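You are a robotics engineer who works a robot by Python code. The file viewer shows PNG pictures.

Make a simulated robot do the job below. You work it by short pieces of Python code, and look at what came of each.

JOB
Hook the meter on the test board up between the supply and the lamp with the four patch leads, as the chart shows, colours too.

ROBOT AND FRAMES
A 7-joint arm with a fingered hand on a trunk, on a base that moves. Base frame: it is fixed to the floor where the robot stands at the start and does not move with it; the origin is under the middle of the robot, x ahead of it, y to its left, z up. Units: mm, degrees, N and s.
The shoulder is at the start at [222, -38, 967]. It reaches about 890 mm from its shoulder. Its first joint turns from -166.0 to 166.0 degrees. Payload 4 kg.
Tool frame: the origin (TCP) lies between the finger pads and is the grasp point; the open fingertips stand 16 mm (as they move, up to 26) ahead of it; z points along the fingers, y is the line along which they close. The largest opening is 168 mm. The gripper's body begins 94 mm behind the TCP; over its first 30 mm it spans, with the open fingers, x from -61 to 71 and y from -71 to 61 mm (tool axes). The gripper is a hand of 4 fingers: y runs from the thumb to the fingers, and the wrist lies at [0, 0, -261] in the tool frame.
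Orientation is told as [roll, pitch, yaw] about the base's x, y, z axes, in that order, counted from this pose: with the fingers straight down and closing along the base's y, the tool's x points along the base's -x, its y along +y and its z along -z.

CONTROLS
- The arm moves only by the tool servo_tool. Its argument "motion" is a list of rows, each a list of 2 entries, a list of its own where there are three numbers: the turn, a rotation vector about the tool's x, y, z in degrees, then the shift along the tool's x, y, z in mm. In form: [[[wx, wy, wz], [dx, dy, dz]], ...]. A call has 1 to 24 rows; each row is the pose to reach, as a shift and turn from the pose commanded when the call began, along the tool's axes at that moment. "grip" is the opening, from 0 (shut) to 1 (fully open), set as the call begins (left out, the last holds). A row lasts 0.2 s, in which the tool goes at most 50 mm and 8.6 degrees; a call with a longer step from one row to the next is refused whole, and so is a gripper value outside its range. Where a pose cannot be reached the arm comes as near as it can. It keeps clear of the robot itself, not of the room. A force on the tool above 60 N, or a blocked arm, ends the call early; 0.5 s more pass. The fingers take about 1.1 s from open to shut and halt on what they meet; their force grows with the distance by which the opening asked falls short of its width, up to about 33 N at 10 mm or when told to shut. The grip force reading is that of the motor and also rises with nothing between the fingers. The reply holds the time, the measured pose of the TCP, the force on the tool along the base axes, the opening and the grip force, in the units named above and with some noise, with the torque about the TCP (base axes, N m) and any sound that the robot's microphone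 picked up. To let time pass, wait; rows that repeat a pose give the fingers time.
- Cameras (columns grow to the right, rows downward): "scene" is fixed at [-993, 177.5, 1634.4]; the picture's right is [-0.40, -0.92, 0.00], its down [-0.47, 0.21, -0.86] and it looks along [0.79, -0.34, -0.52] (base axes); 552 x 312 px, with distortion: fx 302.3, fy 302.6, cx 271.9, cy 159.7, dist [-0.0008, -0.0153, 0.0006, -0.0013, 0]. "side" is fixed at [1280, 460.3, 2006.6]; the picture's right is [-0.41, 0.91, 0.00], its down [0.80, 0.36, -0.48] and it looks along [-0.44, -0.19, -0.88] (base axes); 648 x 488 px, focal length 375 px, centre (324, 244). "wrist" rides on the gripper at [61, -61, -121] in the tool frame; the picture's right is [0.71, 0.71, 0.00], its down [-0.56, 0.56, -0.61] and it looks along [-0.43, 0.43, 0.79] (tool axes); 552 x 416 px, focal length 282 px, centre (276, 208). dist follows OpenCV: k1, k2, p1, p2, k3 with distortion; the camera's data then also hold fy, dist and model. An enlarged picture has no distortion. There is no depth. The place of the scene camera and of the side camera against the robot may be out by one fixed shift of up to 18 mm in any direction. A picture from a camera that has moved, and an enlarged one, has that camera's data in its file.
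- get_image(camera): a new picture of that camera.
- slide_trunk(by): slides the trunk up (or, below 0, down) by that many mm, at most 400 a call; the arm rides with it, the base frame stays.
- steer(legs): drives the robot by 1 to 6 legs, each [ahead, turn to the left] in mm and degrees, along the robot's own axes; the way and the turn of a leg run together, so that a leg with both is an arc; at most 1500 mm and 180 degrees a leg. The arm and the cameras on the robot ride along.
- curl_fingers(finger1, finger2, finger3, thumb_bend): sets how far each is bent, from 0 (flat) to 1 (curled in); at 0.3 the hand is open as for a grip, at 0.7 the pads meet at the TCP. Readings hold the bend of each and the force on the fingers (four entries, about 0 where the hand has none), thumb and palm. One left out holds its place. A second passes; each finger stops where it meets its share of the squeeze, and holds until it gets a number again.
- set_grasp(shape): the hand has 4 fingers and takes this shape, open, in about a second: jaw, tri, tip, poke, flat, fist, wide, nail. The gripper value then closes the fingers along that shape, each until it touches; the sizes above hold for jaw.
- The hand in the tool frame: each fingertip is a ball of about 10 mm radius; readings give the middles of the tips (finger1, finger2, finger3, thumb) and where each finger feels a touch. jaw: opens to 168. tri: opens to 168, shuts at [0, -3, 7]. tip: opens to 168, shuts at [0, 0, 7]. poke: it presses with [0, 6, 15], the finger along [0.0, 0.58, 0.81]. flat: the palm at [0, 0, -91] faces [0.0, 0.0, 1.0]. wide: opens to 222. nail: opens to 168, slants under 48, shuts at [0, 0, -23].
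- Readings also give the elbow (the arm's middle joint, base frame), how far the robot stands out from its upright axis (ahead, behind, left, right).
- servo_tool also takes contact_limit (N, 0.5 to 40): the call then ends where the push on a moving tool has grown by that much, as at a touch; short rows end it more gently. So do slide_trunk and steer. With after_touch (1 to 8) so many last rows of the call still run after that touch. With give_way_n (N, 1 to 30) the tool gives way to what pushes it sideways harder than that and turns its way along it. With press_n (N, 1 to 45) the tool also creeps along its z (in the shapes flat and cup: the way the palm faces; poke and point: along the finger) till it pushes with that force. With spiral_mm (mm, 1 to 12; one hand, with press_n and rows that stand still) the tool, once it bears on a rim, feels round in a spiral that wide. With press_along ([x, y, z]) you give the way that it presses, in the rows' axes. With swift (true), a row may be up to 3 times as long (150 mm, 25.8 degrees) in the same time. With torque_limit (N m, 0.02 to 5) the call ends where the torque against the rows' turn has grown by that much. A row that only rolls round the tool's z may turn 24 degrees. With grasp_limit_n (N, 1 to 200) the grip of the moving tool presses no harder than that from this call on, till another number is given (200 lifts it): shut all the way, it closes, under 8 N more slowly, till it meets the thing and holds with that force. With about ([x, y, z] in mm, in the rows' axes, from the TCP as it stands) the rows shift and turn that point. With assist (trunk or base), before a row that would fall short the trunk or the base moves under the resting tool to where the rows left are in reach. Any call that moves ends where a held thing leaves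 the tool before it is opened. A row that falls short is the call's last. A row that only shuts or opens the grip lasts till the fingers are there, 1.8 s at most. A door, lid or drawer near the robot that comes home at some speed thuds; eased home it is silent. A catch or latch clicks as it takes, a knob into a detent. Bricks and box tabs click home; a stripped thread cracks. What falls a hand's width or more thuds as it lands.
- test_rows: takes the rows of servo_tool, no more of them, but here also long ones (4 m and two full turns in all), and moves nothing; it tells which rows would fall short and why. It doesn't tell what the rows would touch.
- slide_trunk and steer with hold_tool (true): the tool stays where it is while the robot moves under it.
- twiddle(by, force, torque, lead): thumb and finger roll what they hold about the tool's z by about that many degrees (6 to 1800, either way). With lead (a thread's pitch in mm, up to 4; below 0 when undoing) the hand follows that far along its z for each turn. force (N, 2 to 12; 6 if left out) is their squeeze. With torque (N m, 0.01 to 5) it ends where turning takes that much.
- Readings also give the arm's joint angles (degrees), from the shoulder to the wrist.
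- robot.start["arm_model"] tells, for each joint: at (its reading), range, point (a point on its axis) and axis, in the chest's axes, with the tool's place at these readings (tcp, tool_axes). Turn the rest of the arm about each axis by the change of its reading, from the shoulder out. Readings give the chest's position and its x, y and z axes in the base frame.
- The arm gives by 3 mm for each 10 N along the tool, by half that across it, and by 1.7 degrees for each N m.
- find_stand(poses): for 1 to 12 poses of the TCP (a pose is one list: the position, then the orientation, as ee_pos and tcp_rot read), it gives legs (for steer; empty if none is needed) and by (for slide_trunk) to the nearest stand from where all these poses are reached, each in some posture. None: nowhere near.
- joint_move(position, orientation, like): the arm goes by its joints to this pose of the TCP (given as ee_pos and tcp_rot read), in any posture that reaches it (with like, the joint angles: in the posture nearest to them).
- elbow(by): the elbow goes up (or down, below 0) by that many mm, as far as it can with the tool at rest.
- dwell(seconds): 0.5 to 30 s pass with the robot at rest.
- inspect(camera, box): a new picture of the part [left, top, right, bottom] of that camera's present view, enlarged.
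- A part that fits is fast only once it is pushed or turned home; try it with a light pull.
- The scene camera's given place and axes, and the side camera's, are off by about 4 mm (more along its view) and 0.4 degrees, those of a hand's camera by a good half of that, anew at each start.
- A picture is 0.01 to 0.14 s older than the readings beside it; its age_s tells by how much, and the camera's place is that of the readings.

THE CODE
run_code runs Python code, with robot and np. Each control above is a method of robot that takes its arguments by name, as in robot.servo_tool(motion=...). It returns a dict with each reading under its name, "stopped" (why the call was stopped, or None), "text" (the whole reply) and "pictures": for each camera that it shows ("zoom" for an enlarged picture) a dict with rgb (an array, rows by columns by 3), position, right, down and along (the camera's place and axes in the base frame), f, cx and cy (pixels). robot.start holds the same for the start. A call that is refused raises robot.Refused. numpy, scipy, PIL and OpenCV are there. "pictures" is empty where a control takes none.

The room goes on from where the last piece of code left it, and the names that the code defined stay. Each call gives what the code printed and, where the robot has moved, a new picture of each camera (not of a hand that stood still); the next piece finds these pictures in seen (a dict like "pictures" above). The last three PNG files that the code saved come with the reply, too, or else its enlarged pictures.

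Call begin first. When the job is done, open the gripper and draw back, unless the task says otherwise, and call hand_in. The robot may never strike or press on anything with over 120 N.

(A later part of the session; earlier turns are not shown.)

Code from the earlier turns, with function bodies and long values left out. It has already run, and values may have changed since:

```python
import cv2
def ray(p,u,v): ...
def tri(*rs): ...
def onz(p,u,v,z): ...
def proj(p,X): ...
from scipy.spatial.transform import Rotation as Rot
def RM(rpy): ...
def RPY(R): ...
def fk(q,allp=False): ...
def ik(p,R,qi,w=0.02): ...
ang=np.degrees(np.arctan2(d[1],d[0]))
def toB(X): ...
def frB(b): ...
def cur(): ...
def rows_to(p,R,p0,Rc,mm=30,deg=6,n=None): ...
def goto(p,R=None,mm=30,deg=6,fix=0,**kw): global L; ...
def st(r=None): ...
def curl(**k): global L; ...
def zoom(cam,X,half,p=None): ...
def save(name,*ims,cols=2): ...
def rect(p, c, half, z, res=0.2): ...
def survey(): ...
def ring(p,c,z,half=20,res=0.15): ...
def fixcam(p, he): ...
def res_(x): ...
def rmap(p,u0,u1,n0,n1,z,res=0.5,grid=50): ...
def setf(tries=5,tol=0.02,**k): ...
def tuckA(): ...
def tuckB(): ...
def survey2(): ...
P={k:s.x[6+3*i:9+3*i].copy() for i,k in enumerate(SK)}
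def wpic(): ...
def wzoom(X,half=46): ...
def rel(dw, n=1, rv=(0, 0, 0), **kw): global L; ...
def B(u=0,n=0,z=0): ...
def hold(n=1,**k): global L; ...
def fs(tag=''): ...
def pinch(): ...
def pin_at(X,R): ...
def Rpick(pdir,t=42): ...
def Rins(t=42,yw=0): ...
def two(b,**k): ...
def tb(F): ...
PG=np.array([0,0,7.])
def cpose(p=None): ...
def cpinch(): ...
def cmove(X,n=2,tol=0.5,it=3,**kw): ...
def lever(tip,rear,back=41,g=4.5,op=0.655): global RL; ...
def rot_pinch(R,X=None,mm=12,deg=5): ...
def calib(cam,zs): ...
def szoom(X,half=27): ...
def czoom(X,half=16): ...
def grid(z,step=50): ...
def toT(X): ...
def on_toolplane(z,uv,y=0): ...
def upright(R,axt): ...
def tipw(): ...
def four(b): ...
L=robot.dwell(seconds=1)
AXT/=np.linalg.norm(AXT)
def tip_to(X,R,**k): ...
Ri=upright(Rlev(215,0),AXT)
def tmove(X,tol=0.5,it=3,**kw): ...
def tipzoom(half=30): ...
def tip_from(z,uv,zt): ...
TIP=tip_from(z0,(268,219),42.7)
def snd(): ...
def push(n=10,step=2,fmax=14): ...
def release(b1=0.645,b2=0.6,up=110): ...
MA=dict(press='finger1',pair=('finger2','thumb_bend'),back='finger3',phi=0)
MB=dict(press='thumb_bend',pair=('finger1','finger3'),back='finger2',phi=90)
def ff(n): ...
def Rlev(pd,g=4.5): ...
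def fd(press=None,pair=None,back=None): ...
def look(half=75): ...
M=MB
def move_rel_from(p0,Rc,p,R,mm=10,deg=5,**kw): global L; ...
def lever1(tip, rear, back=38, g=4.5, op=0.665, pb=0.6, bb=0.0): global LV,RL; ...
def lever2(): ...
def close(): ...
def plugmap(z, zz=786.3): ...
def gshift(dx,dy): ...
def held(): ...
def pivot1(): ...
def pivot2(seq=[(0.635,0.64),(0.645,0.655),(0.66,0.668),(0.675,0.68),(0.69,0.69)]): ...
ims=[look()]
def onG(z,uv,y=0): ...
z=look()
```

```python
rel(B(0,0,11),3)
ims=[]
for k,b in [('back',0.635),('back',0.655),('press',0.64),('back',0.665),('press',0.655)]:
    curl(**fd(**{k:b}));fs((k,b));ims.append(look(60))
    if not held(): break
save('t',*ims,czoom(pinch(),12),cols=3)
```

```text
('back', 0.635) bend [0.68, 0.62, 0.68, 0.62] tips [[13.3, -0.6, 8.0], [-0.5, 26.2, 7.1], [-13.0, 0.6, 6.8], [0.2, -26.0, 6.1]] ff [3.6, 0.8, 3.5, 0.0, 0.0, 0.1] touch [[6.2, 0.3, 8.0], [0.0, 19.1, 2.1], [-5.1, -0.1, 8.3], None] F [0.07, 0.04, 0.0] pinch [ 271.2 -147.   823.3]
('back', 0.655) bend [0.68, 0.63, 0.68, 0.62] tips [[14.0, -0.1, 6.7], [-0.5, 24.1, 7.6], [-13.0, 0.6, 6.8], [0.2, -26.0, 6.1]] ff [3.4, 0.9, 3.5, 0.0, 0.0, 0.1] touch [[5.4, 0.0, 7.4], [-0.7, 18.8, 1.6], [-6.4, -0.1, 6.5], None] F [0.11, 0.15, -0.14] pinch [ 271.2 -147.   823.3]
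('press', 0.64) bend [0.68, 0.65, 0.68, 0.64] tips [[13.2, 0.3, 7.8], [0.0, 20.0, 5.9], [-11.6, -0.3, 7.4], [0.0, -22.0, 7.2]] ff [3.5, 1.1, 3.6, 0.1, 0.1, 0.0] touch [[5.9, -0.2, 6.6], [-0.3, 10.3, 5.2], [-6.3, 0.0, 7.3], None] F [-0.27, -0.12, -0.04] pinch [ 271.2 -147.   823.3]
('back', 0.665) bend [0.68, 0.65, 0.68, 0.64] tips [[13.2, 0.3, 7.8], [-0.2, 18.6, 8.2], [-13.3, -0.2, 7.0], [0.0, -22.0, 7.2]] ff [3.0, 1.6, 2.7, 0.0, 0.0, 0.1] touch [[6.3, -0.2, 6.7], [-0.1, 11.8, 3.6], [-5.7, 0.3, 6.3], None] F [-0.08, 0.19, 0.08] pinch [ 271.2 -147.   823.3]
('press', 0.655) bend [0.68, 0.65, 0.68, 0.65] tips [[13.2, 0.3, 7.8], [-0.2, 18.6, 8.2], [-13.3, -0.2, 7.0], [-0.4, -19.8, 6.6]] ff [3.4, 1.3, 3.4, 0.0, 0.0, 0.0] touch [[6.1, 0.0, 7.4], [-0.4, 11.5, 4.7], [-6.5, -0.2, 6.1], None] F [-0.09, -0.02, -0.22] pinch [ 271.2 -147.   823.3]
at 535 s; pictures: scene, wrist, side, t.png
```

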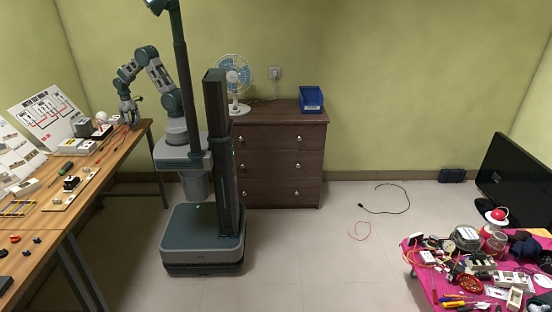

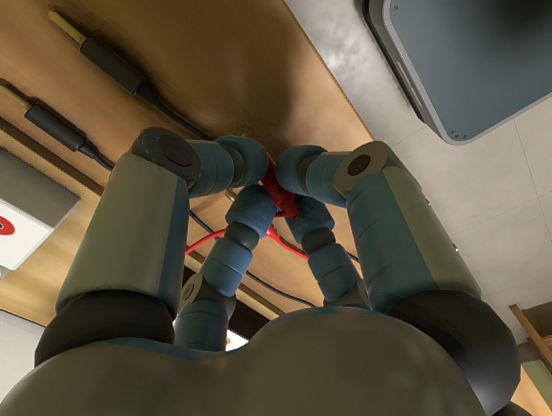

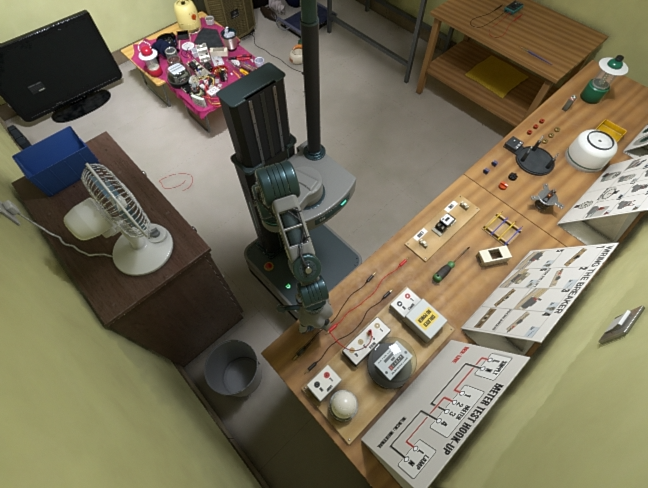

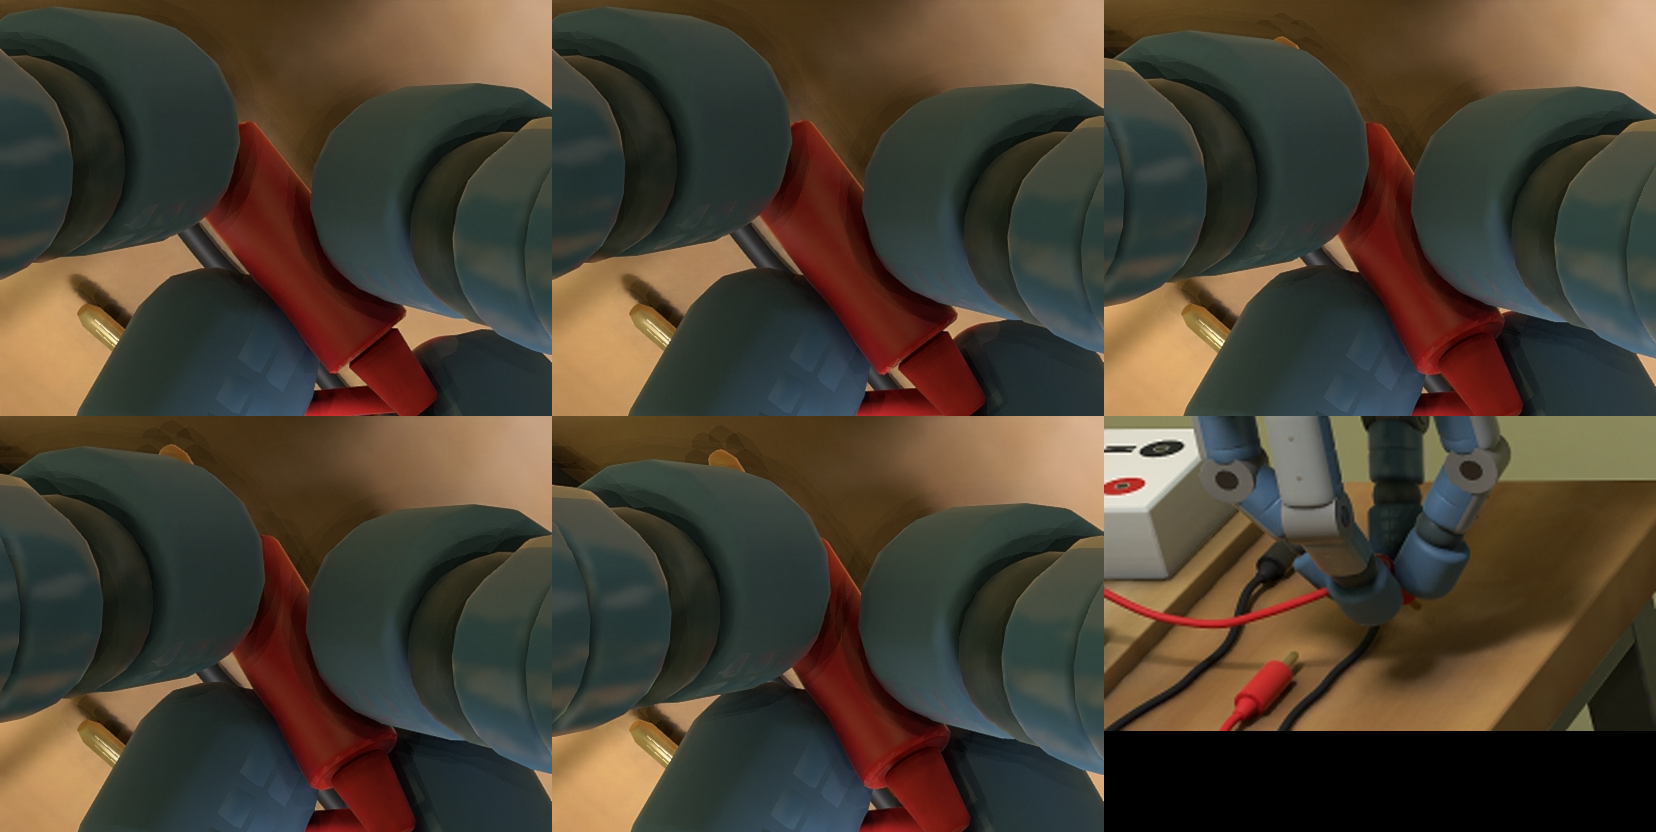

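```python
ims=[]
for b1,b3 in [(0.668,0.672),(0.678,0.68),(0.688,0.688),(0.695,0.695)]:
    curl(**fd(press=b1,back=b3));fs((b1,b3));ims.append(look(70))
    if not held(): break
save('t',*ims,czoom(pinch(),12),cols=3)
```

```text
(0.668, 0.672) bend [0.68, 0.66, 0.68, 0.66] tips [[13.2, 0.3, 7.8], [0.0, 17.9, 7.6], [-13.2, 0.6, 8.3], [-0.7, -18.7, 6.6]] ff [3.5, 3.2, 3.4, 0.0, 0.1, 0.0] touch [[6.9, 0.4, 7.0], [0.2, 11.5, 5.4], [-6.4, -0.2, 6.8], None] F [-0.35, -0.21, -0.02] pinch [ 271.2 -147.   823.3]
(0.678, 0.68) bend [0.69, 0.66, 0.68, 0.68] tips [[12.4, -0.1, 7.0], [0.4, 16.0, 7.1], [-13.3, 0.4, 8.4], [0.3, -14.6, 8.4]] ff [2.9, 2.1, 2.5, 0.0, 1.5, 0.1] touch [[4.5, -0.1, 6.8], [0.1, 10.3, 4.1], [-5.5, 0.6, 6.7], [-0.3, -6.8, 11.8]] F [-0.23, -0.06, -0.06] pinch [ 271.2 -147.   823.3]
(0.688, 0.688) bend [0.68, 0.67, 0.68, 0.68] tips [[13.0, -0.1, 8.4], [0.1, 15.0, 7.4], [-12.0, 0.1, 7.0], [0.5, -12.5, 6.1]] ff [3.0, 3.4, 3.5, 0.0, 3.1, 0.0] touch [[5.8, -0.1, 8.0], [0.2, 9.3, 4.5], [-5.9, 0.0, 7.2], [0.3, -6.5, 9.4]] F [-0.28, 0.05, -0.34] pinch [ 271.2 -147.   823.3]
(0.695, 0.695) bend [0.68, 0.67, 0.68, 0.69] tips [[13.0, -0.1, 8.4], [-0.3, 15.5, 8.7], [-12.0, 0.1, 7.0], [-0.3, -12.3, 7.2]] ff [2.8, 3.8, 3.2, 0.0, 3.7, 0.0] touch [[6.2, -0.2, 8.6], [0.4, 8.6, 7.3], [-5.8, -0.4, 7.0], [-0.3, -5.5, 8.5]] F [-0.06, -0.12, -0.24] pinch [ 271.2 -147.   823.3]
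at 538 s; pictures: scene, wrist, side, t.png
```

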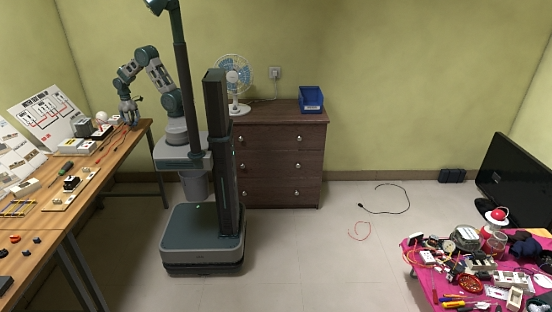

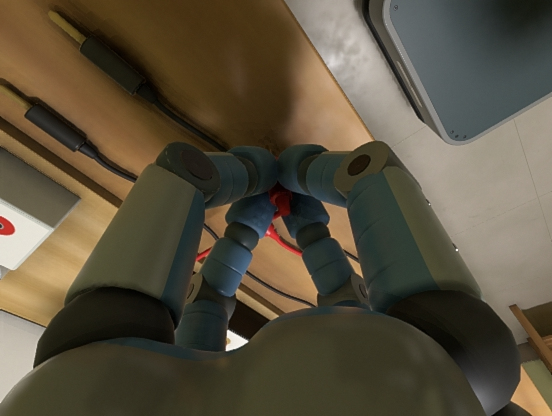

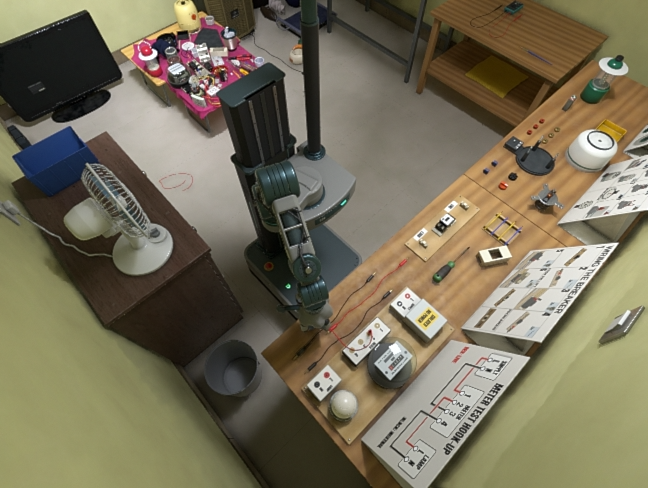

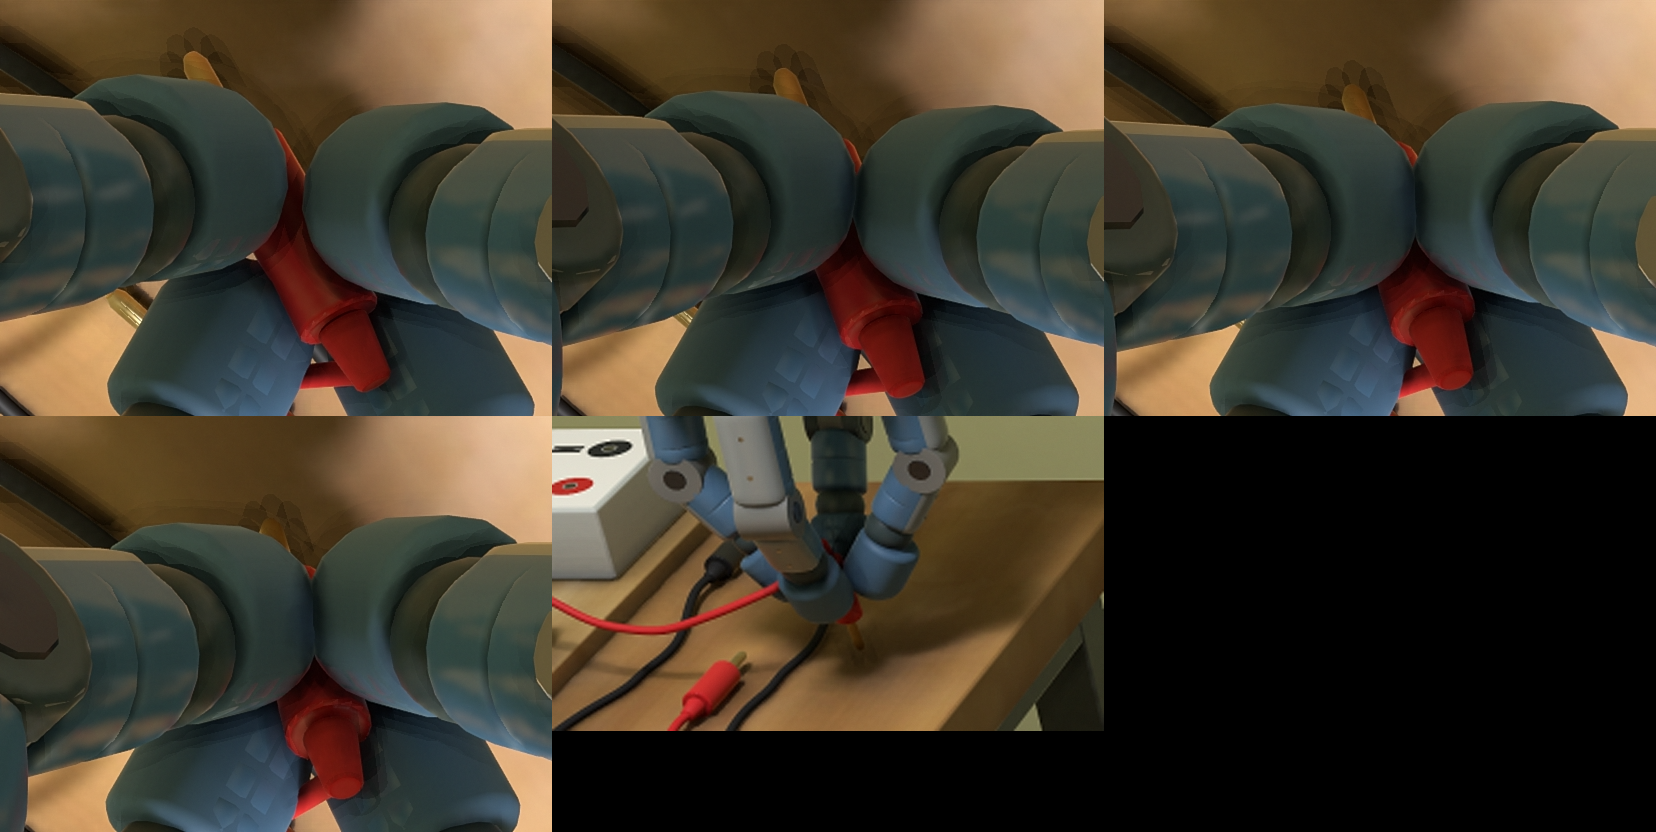

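```python
def firm():
    hold(1,grasp_limit_n=24);four(0.705);fs()
    global L
    L=robot.dwell(seconds=1);fs()
firm()
rot_pinch(Rlev(-35,0),frB([310,-100,880]),mm=15);fs();st()
zw=wzoom(pinch()+B(0,0,-10),70);zc=czoom(pinch()+B(0,0,-5),10)
save('t',zw,zc,czoom(frB([270,-40,850]),26))
```

```text
bend [0.67, 0.67, 0.68, 0.7] tips [[14.6, 0.8, 9.6], [-0.2, 13.9, 10.5], [-13.4, 1.1, 8.9], [0.2, -12.0, 6.4]] ff [1.6, 6.4, 2.5, 0.1, 4.7, 0.1] touch [[5.9, -0.3, 7.6], [-0.3, 7.2, 8.0], [-6.5, -0.7, 8.5], [0.5, -5.1, 9.3]] F [-0.08, -0.2, -0.2] pinch [ 271.2 -147.   823.3]
 bend [0.67, 0.66, 0.68, 0.7] tips [[13.2, 0.0, 9.6], [-0.1, 15.2, 10.4], [-12.5, 0.3, 8.5], [-0.4, -11.3, 8.7]] ff [5.6, 8.0, 6.2, 0.0, 10.3, 0.0] touch [[6.1, 0.1, 9.5], [-0.5, 7.1, 9.3], [-5.8, -0.7, 9.0], [-0.3, -4.1, 10.4]] F [-0.05, -0.04, 0.22] pinch [ 271.2 -147.   823.3]
 bend [0.68, 0.67, 0.68, 0.7] tips [[12.1, -0.2, 7.9], [0.3, 14.4, 10.0], [-13.0, 0.2, 9.4], [-0.3, -11.5, 7.8]] ff [7.8, 8.0, 7.4, 0.1, 10.0, 0.0] touch [[6.4, 0.0, 7.9], [-0.1, 8.1, 9.5], [-6.1, 0.3, 8.1], [0.0, -4.3, 9.3]] F [-0.9, 0.5, -0.4] pinch [311.3 -99.9 879.2]
B [311.3 -99.9 886.2] rot [-0.1, 0.3, 31.7] F [-0.9, 0.5, -0.4] q [68.3, -41.7, 24.4, 95.0, 0.1, 60.8, -81.0]
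at 543 s; pictures: scene, wrist, side, t.png
```

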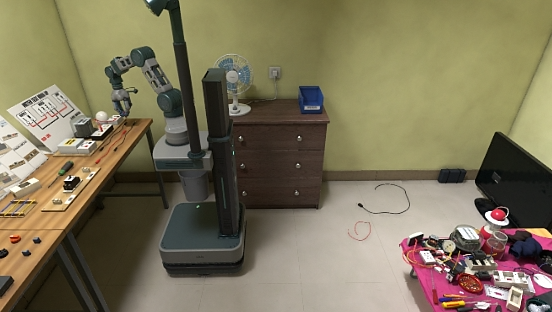

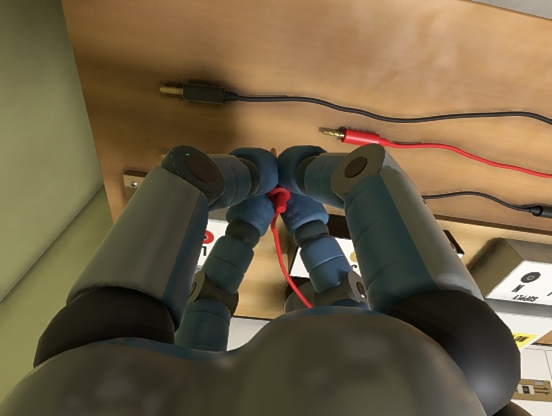

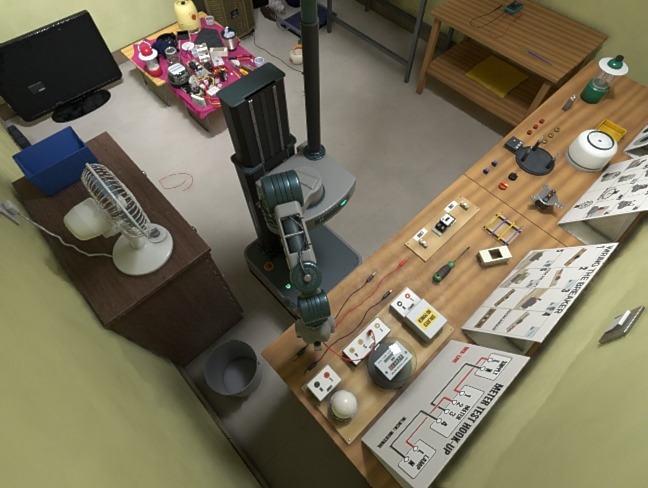

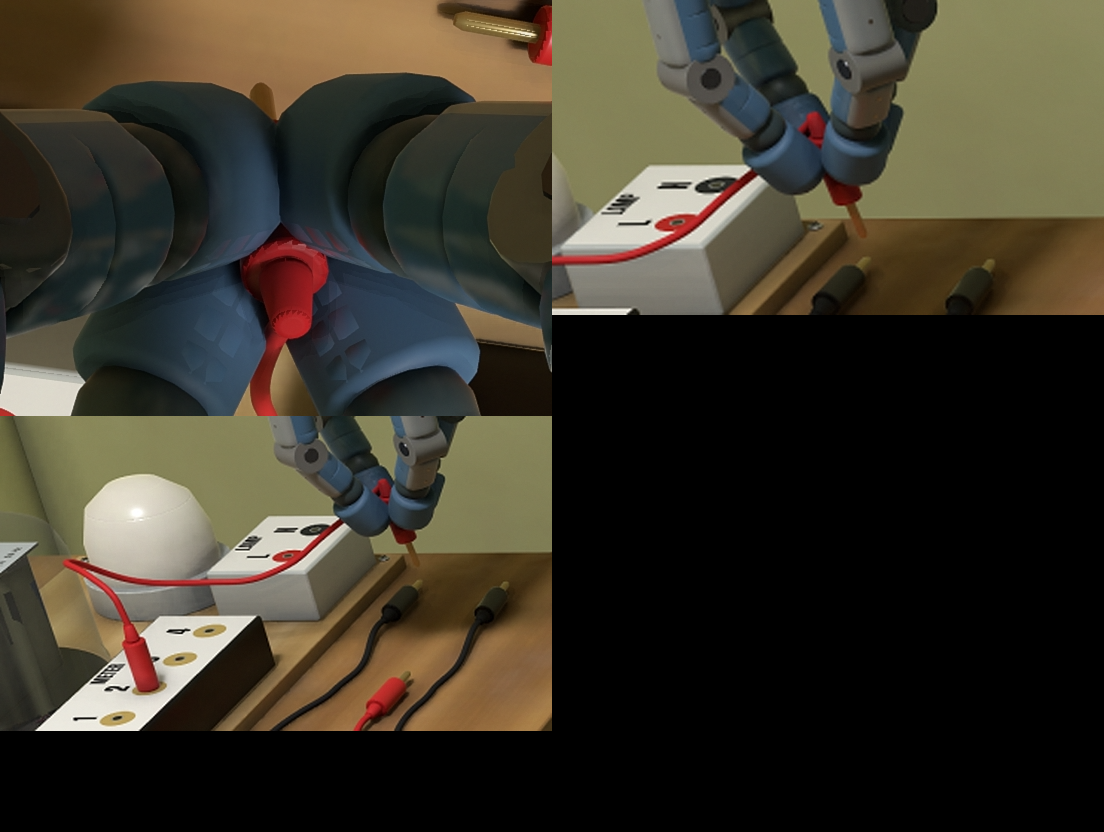

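```python
def measure(wt,ct,wr,cr):
    global TIP,AXT
    X,e=tri(ray(zw,*wt),ray(zc,*ct));X2,e2=tri(ray(zw,*wr),ray(zc,*cr))
    TIP=toT(X);AXT=toT(X)-toT(X2);print('tip',TIP,e,'rear',toT(X2),e2,'len',np.linalg.norm(AXT));AXT/=np.linalg.norm(AXT);print(AXT*100)
measure((261,91),(310,236),(292,324),(260,114))
def Rcam(az): return RM([0,0,ang+az-45+180])   # hand upright, camera toward bench azimuth az
def hover(K,az,h=8,off=(0,2)):
    global Ri
    Ri=upright(Rcam(az),AXT)
    X=tipw();tip_to([X[0],X[1],max(X[2],850)],Ri,mm=15,deg=5)
    tip_to(P[K]+B(0,-8,25),Ri,mm=15,deg=4)
    tmove(P[K]+B(off[0],off[1],h),tol=1.0,contact_limit=5);fs();st()
    z0=tipzoom()
    save('t',z0,czoom(tipw(),12),czoom(tipw()+B(-20,20,30),26))
    print(proj(z0,tipw()),proj(z0,P[K]))
    return z0
K='LL';z0=hover(K,275)
```

```text
tip [-1.  -2.5 50.7] [0.1, 0.1] rear [-1.4  4.1 -6.6] [0.2, 0.2] len 57.72491245594037
[  0.5 -11.5  99.3]
 bend [0.68, 0.67, 0.68, 0.7] tips [[12.1, -0.2, 7.9], [0.3, 14.4, 10.0], [-13.0, 0.2, 9.4], [-0.3, -11.5, 7.8]] ff [7.8, 7.9, 7.7, 0.0, 9.9, 0.1] touch [[5.8, 0.5, 8.2], [0.2, 8.7, 8.6], [-6.6, 1.0, 7.5], [0.1, -4.3, 8.3]] F [-0.2, -0.4, -0.2] pinch [362.   -2.  876.5]
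B [362.6  -2.5 883.5] rot [6.5, -0.1, 27.1] F [-0.2, -0.4, -0.2] q [56.8, -20.3, 45.4, 61.7, -20.5, 71.1, -66.6]
[277.8 207.7] [276.6 113.3]
at 548 s; pictures: scene, wrist, side, t.png
```

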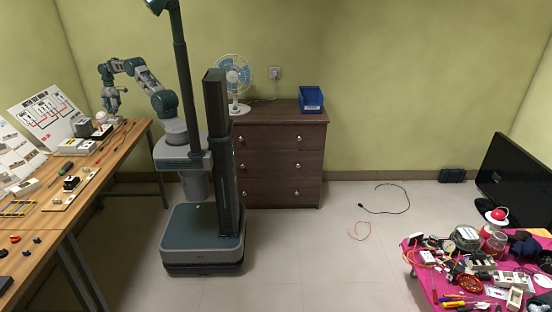

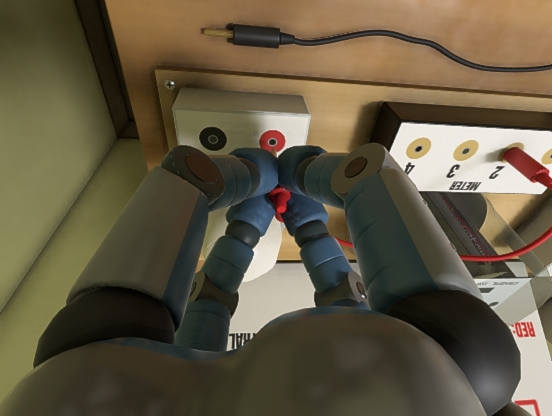

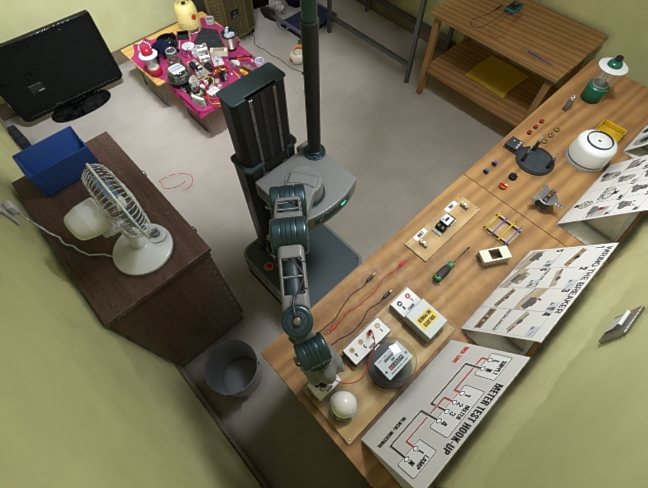

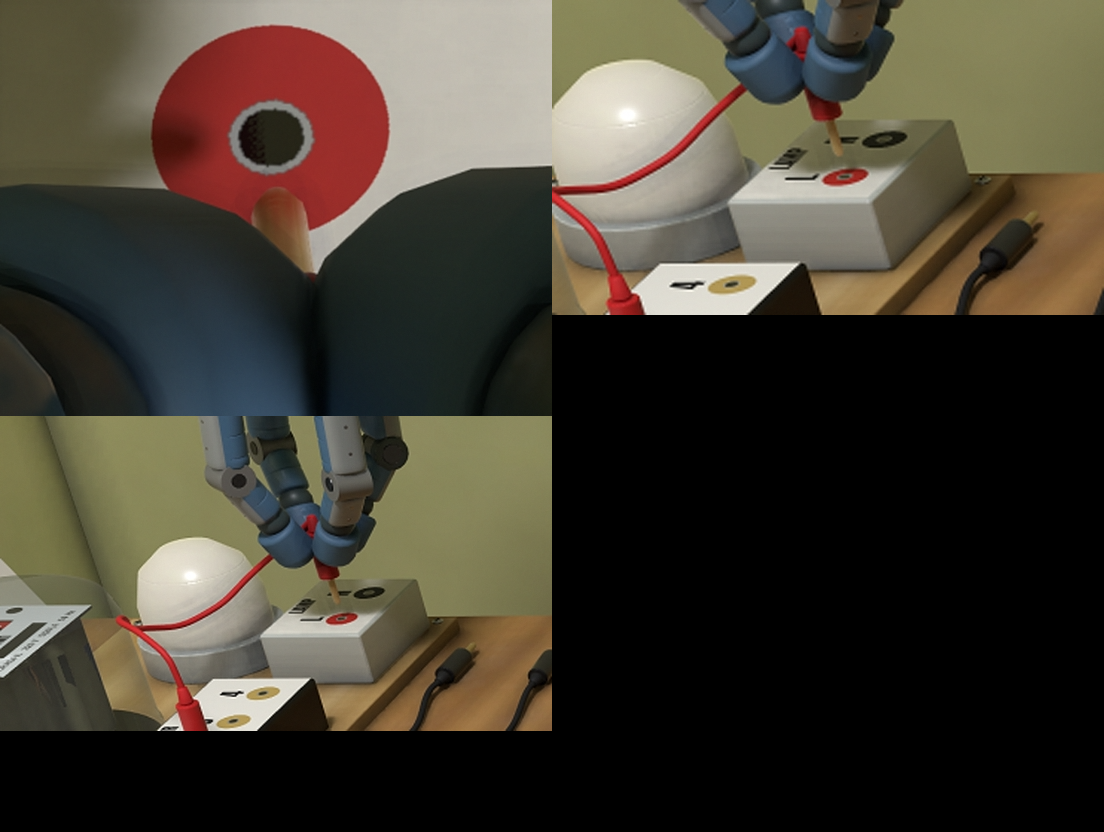

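```python
def aim(z,tuv,huv,h=2.2):
    global TIP
    TIP=tip_from(z,tuv,TIP[2])
    H=onz(z,*huv,P[K][2]);d=H+B(0,0,h)-tipw();print('move',tb(d))
    rel(d,max(1,int(np.linalg.norm(d)/2)),contact_limit=5)
    z0=tipzoom();im=z0['rgb'].copy();T=tipw();foot=np.r_[T[:2],P[K][2]]
    for X,col in ((T,(0,255,255)),(foot,(255,255,0))):
        u,v=proj(z0,X);cv2.drawMarker(im,(int(u),int(v)),col,cv2.MARKER_CROSS,12,1)
    print('h',T[2]-P[K][2],'tip',proj(z0,T),'foot',proj(z0,foot))
    save('t',im,czoom(tipw(),7));return z0
z0=aim(z0,(275,199),(271,137))
```

```text
move [-0.3 -0.2 -6.4]
h -0.09920902840906365 tip [275. 208.] foot [275.1 208.8]
at 550 s; pictures: scene, wrist, side, t.png
```

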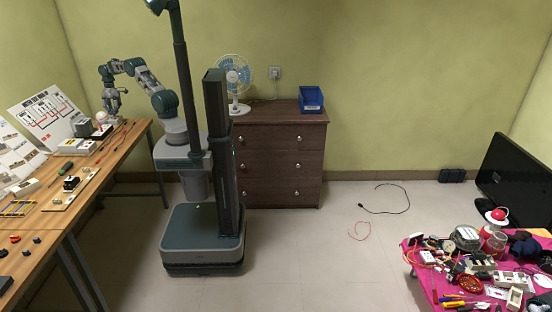

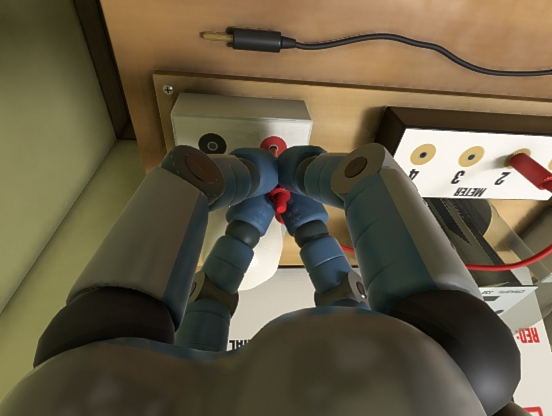

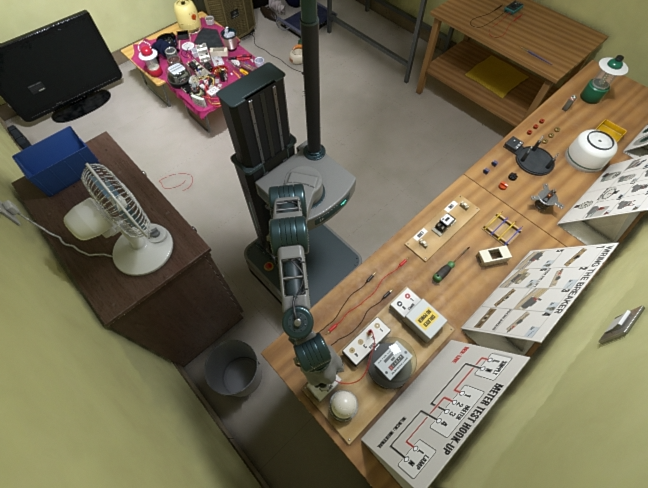

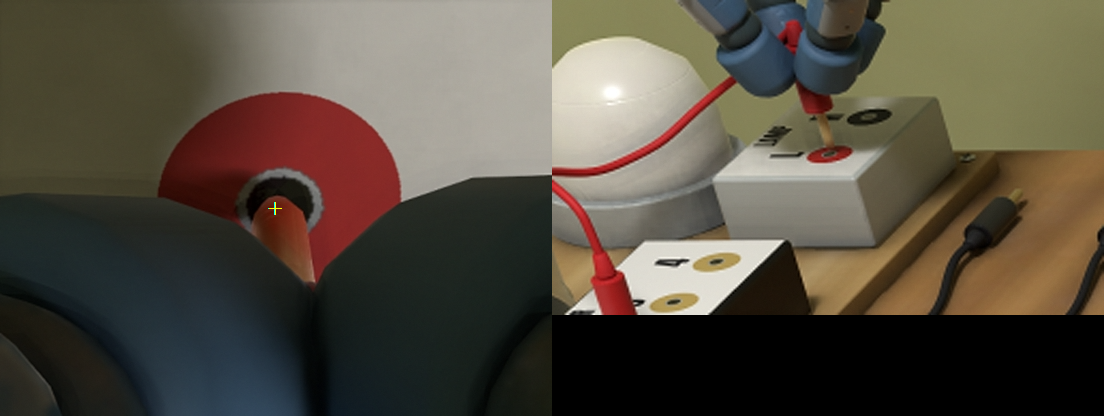

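```python
def push(n=12,step=2,fmax=12.5,fmax0=4.5):
    snapped=False
    for i in range(n):
        rel(B(0,0,-step),2);s=snd();hold(2);s+=snd();F=tb(np.array(L['mean force']));dep=P[K][2]-tipw()[2]
        print(round(dep,1),toB(tipw()),F,L['finger forces'],s)
        if s: snapped=True;step=1.2
        if dep<3 and F[2]>fmax0: print('on the rim');return False
        if F[2]>fmax or np.hypot(F[0],F[1])>6: break
    return snapped
rel(B(-0.4,0.7,0),1)
ok=push(15)
save('t',tipzoom(60),czoom(P[K]+B(0,0,15),10))
```

```text
0.6 [359.9   1.3 823.6] [ 0.2 -0.1 -0.3] [7.8, 7.9, 7.5, 0.0, 9.8, 0.0] []
2.5 [360.4  -1.9 821.8] [ 0.3 -0.3 -0.6] [7.8, 8.0, 7.6, 0.0, 9.8, 0.1] []
4.1 [359.3   0.1 820.1] [ 0.4  0.2 -0.3] [7.8, 7.8, 7.7, 0.0, 10.2, 0.0] []
7.5 [360.2  -0.6 816.7] [ 0.5 -0.   1.6] [6.7, 7.0, 5.5, 0.1, 5.4, 0.1] []
8.2 [359.5  -1.3 816.1] [ 0.3 -0.3  2.1] [8.7, 7.9, 8.4, 0.0, 10.3, 0.1] []
7.9 [359.1  -0.5 816.3] [0.3 0.3 4.1] [9.0, 8.1, 8.6, 0.0, 10.7, 0.1] []
12.0 [360.4  -0.8 812.3] [-0.  -0.4  3. ] [8.7, 7.9, 8.5, 0.0, 10.5, 0.0] []
13.7 [358.6  -2.3 810.6] [-0.2  0.4  3.1] [8.7, 8.0, 8.6, 0.1, 10.5, 0.1] []
14.1 [359.3  -1.4 810.2] [-0.4 -0.1  5.1] [6.7, 8.5, 7.0, 0.0, 10.4, 0.1] []
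14.5 [359.2  -1.2 809.7] [0.  0.  6.9] [6.8, 8.5, 7.2, 0.0, 10.8, 0.0] []
15.5 [359.7  -1.1 808.7] [ 0.3 -0.1  9.4] [6.9, 8.6, 7.7, 0.0, 11.4, 0.0] []
16.9 [359.3  -1.6 807.4] [-0.5 -0.4 11.3] [7.5, 8.9, 7.6, 0.0, 11.8, 0.1] []
19.9 [359.1  -1.4 804.4] [ 0.6 -0.6  8.9] [7.4, 8.6, 7.5, 0.0, 11.9, 0.1] ['heard: snap']
20.3 [358.7   0.3 804. ] [ 0.9 -0.5  9.4] [7.3, 8.6, 7.7, 0.0, 11.7, 0.1] []
20.6 [358.9   0.2 803.7] [ 0.9 -0.5 12. ] [7.5, 8.8, 8.0, 0.0, 11.9, 0.0] []
at 569 s; pictures: scene, wrist, side, t.png
```

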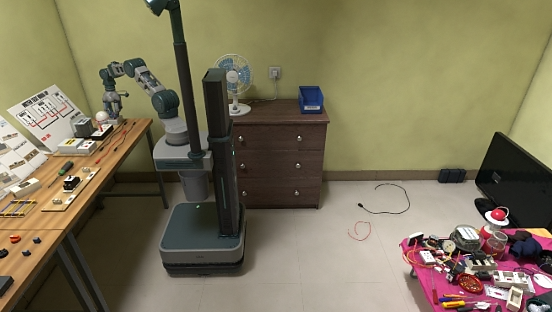

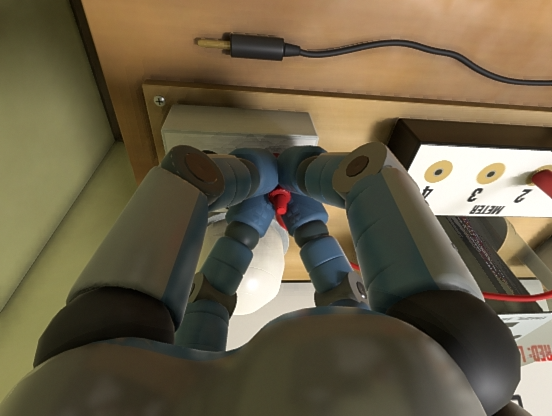

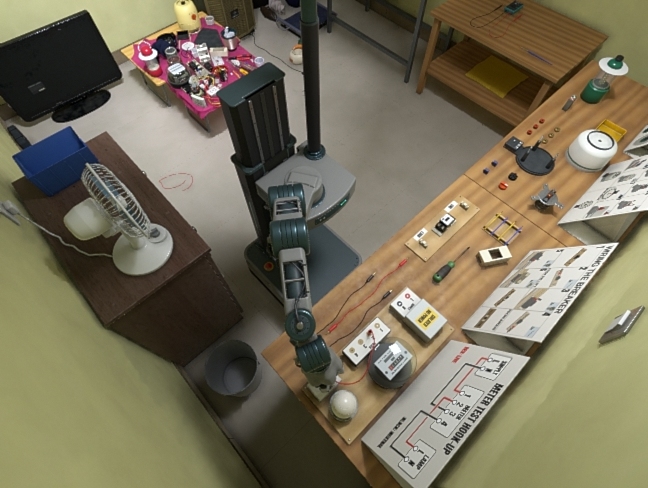

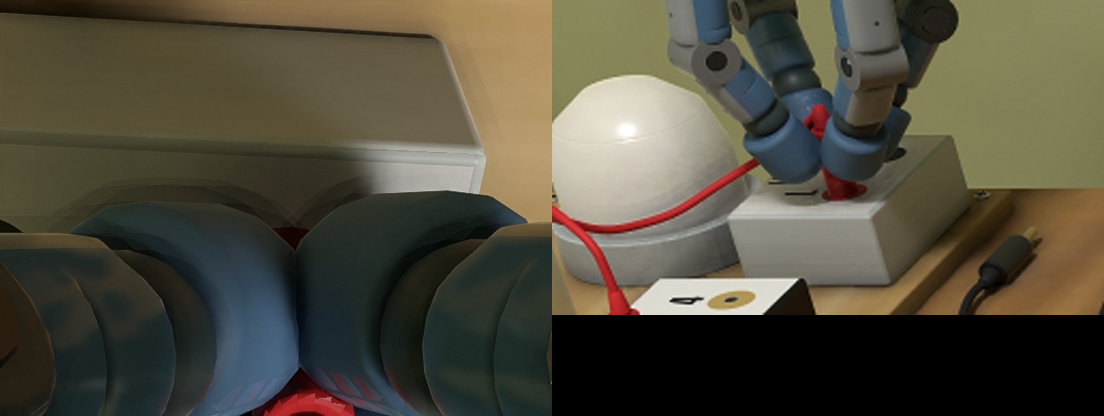

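```python
def unload():
    F=L['mean force'][2]
    rel(B(0,0,0.5*F-0.5),3);hold(2)
    for i in range(6):
        F=tb(np.array(L['mean force']));print(toB(tipw()),F,snd())
        if F[2]<-1.2: break
        rel(B(0,0,0.9),1);hold(2)
unload();release()
M=MA
goto(frB([200,-130,1000]),Rcam(270));st()
save('t',czoom(frB([260,0,840]),26),szoom(frB([230,-40,820]),65))
```

```text
[360.9  -2.3 803.9] [ 1.3 -1.2  2.4] []
[359.2  -1.4 805. ] [0.5 0.2 0.4] []
[359.   -1.1 805.2] [ 1.6 -1.8 -2. ] []
open bend [0.64, 0.64, 0.64, 0.63] tips [[21.5, -0.2, 7.4], [-0.2, 22.3, 7.4], [-22.5, -0.6, 7.0], [0.2, -22.4, 7.4]] ff [0.1, 0.0, 0.0, 0.0, 0.0, 0.0] touch None F [0.09, 0.18, -0.07] pinch [362.2  -1.1 849.2]
 bend [0.64, 0.64, 0.64, 0.63] tips [[21.5, -0.2, 7.4], [-0.2, 22.3, 7.4], [-22.5, -0.6, 7.0], [0.2, -22.4, 7.4]] ff [0.0, 0.0, 0.1, 0.0, 0.0, 0.0] touch None F [-0.5, -0.5, -0.3] pinch [361.3  -0.6 870.5]
 bend [0.6, 0.6, 0.6, 0.6] tips [[31.1, 0.3, 6.6], [-1.1, 31.8, 6.3], [-29.4, 0.0, 6.8], [-0.3, -30.9, 6.7]] ff [0.1, 0.0, 0.0, 0.0, 0.0, 0.0] touch None F [0.1, -0.3, 0.6] pinch [360.1  -3.  928.8]
short by 2.5 0.4 clock: 581.8
ee_pos: [897.4, 337.5, 1002.2]
tcp_rot: [0.0, 0.4, 21.9]
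wrist_force: [-0.6, -0.5, 0.4]
ft_torque: [-0.01, -0.01, -0.03]
finger_gap: 28.5
gripper_force: 0.0
shape: fingers
bend: [0.6, 0.6, 0.6, 0.6]
finger forces: [0.0, 0.0, 0.1, 0.0, 0.0, 0.1]
fingertips: [[31.1, 0.3, 6.6], [-1.1, 31.8
B [ 199.4 -128.9 1002.2] rot [0.0, 0.4, 21.9] F [-0.6, -0.5, 0.4] q [43.4, -21.2, -5.0, 109.3, -0.4, 75.9, -66.2]
at 582 s; pictures: scene, wrist, side, t.png
```

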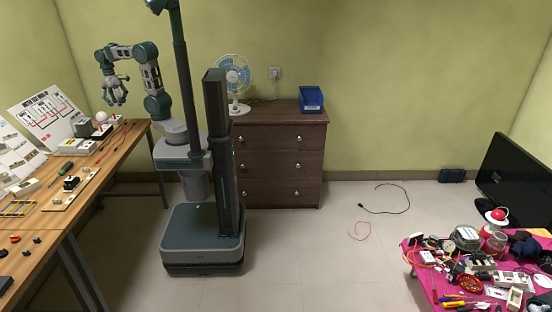

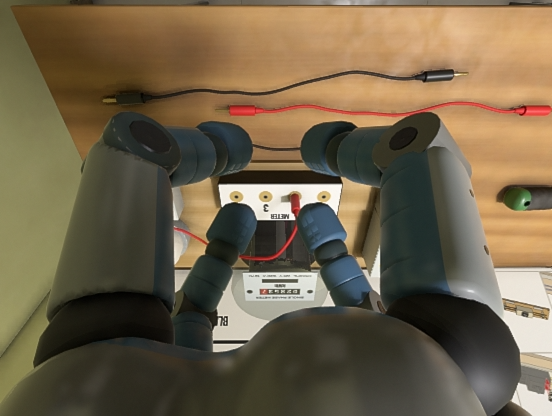

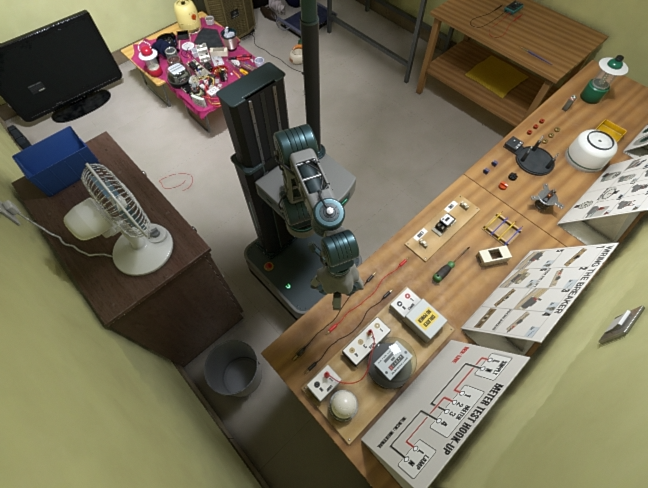

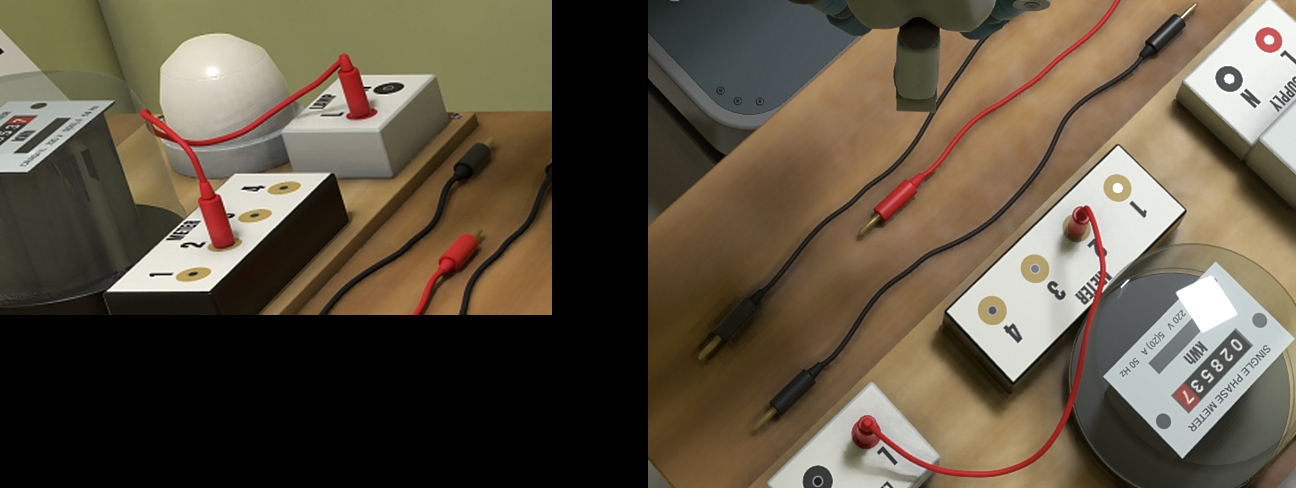

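```python
def survey_plug(c,pd,mode,z=828,via=None):
    global M
    M=mode;hold(1,grasp_limit_n=200)
    R=Rlev(pd,0)
    X=pinch();goto(pin_at(frB([c[0],c[1],max(930,min(X[2],1000))]),R),R,deg=8)
    setf(**fd(0.45,0.5,0.0),tol=0.07)
    R=Rlev(pd,5)
    goto(pin_at(frB([c[0],c[1],z]),R),R,mm=15,contact_limit=8);st()
    a=np.array([np.cos(np.radians(pd)),np.sin(np.radians(pd))]);m=np.array(c)+8*a
    z1=wzoom(frB([m[0],m[1],787]),85)
    u0=int(round((m[0]-45)/10)*10);n0=int(round((m[1]-40)/10)*10)
    save('t',z1,rmap(z1,u0,u0+90,n0,n0+80,786.3,0.18,10))
    return z1
z1=survey_plug((362,-115),2,MB)
```

```text
B [ 362.  -115.6  835.1] rot [-5.1, 0.2, 68.8] F [-0.4, 0.1, -0.9] q [60.4, -27.7, 27.2, 102.7, 6.4, 47.2, -128.8]
at 594 s; pictures: scene, wrist, side, t.png
```

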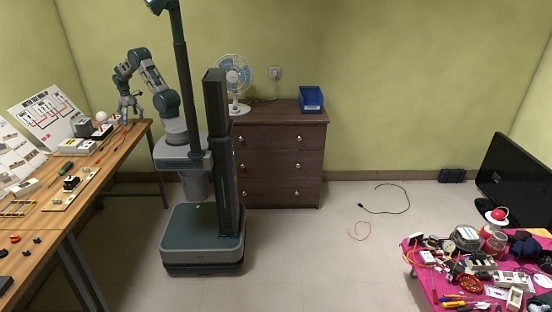

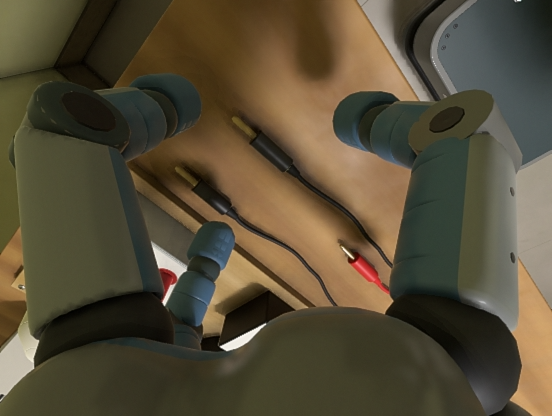

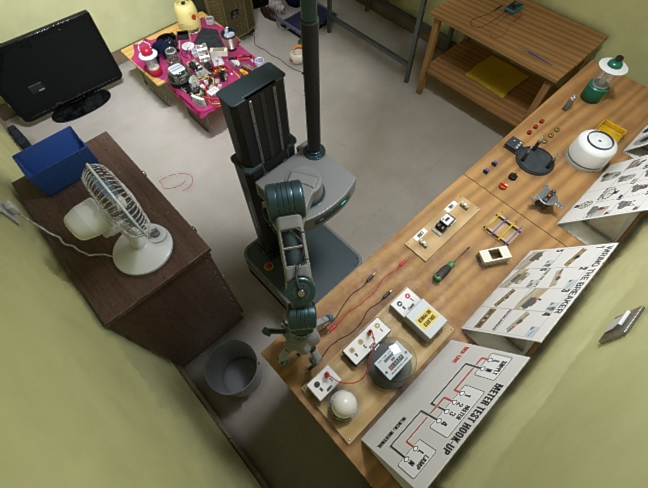

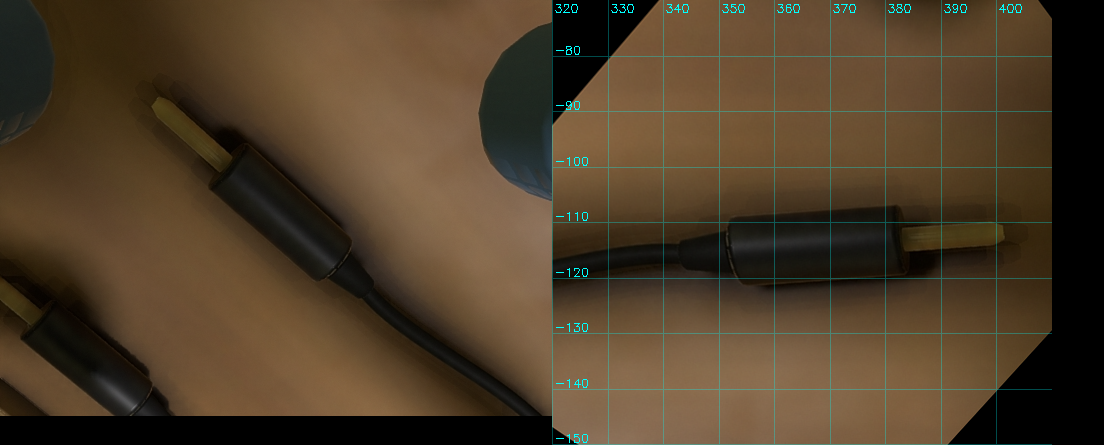

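```python
z0=lever1((401.5,-112),(352.5,-115.2),back=39,g=5.5,pb=0.603)
save('t',z0,plugmap(z0))
```

```text
hover bend [0.66, 0.04, 0.66, 0.6] tips [[17.6, -0.4, 6.1], [-0.4, 125.3, -14.4], [-18.1, -0.1, 7.3], [0.0, -30.3, 7.4]] ff [0.0, 0.0, 0.1, 0.0, 0.0, 0.0] touch None F [0.5, 0.8, 0.8] pinch [ 363.2 -113.7  804.6]
[ 361.4 -114.6  803.4] [ 362.6 -114.5]
at 599 s; pictures: scene, wrist, side, t.png
```

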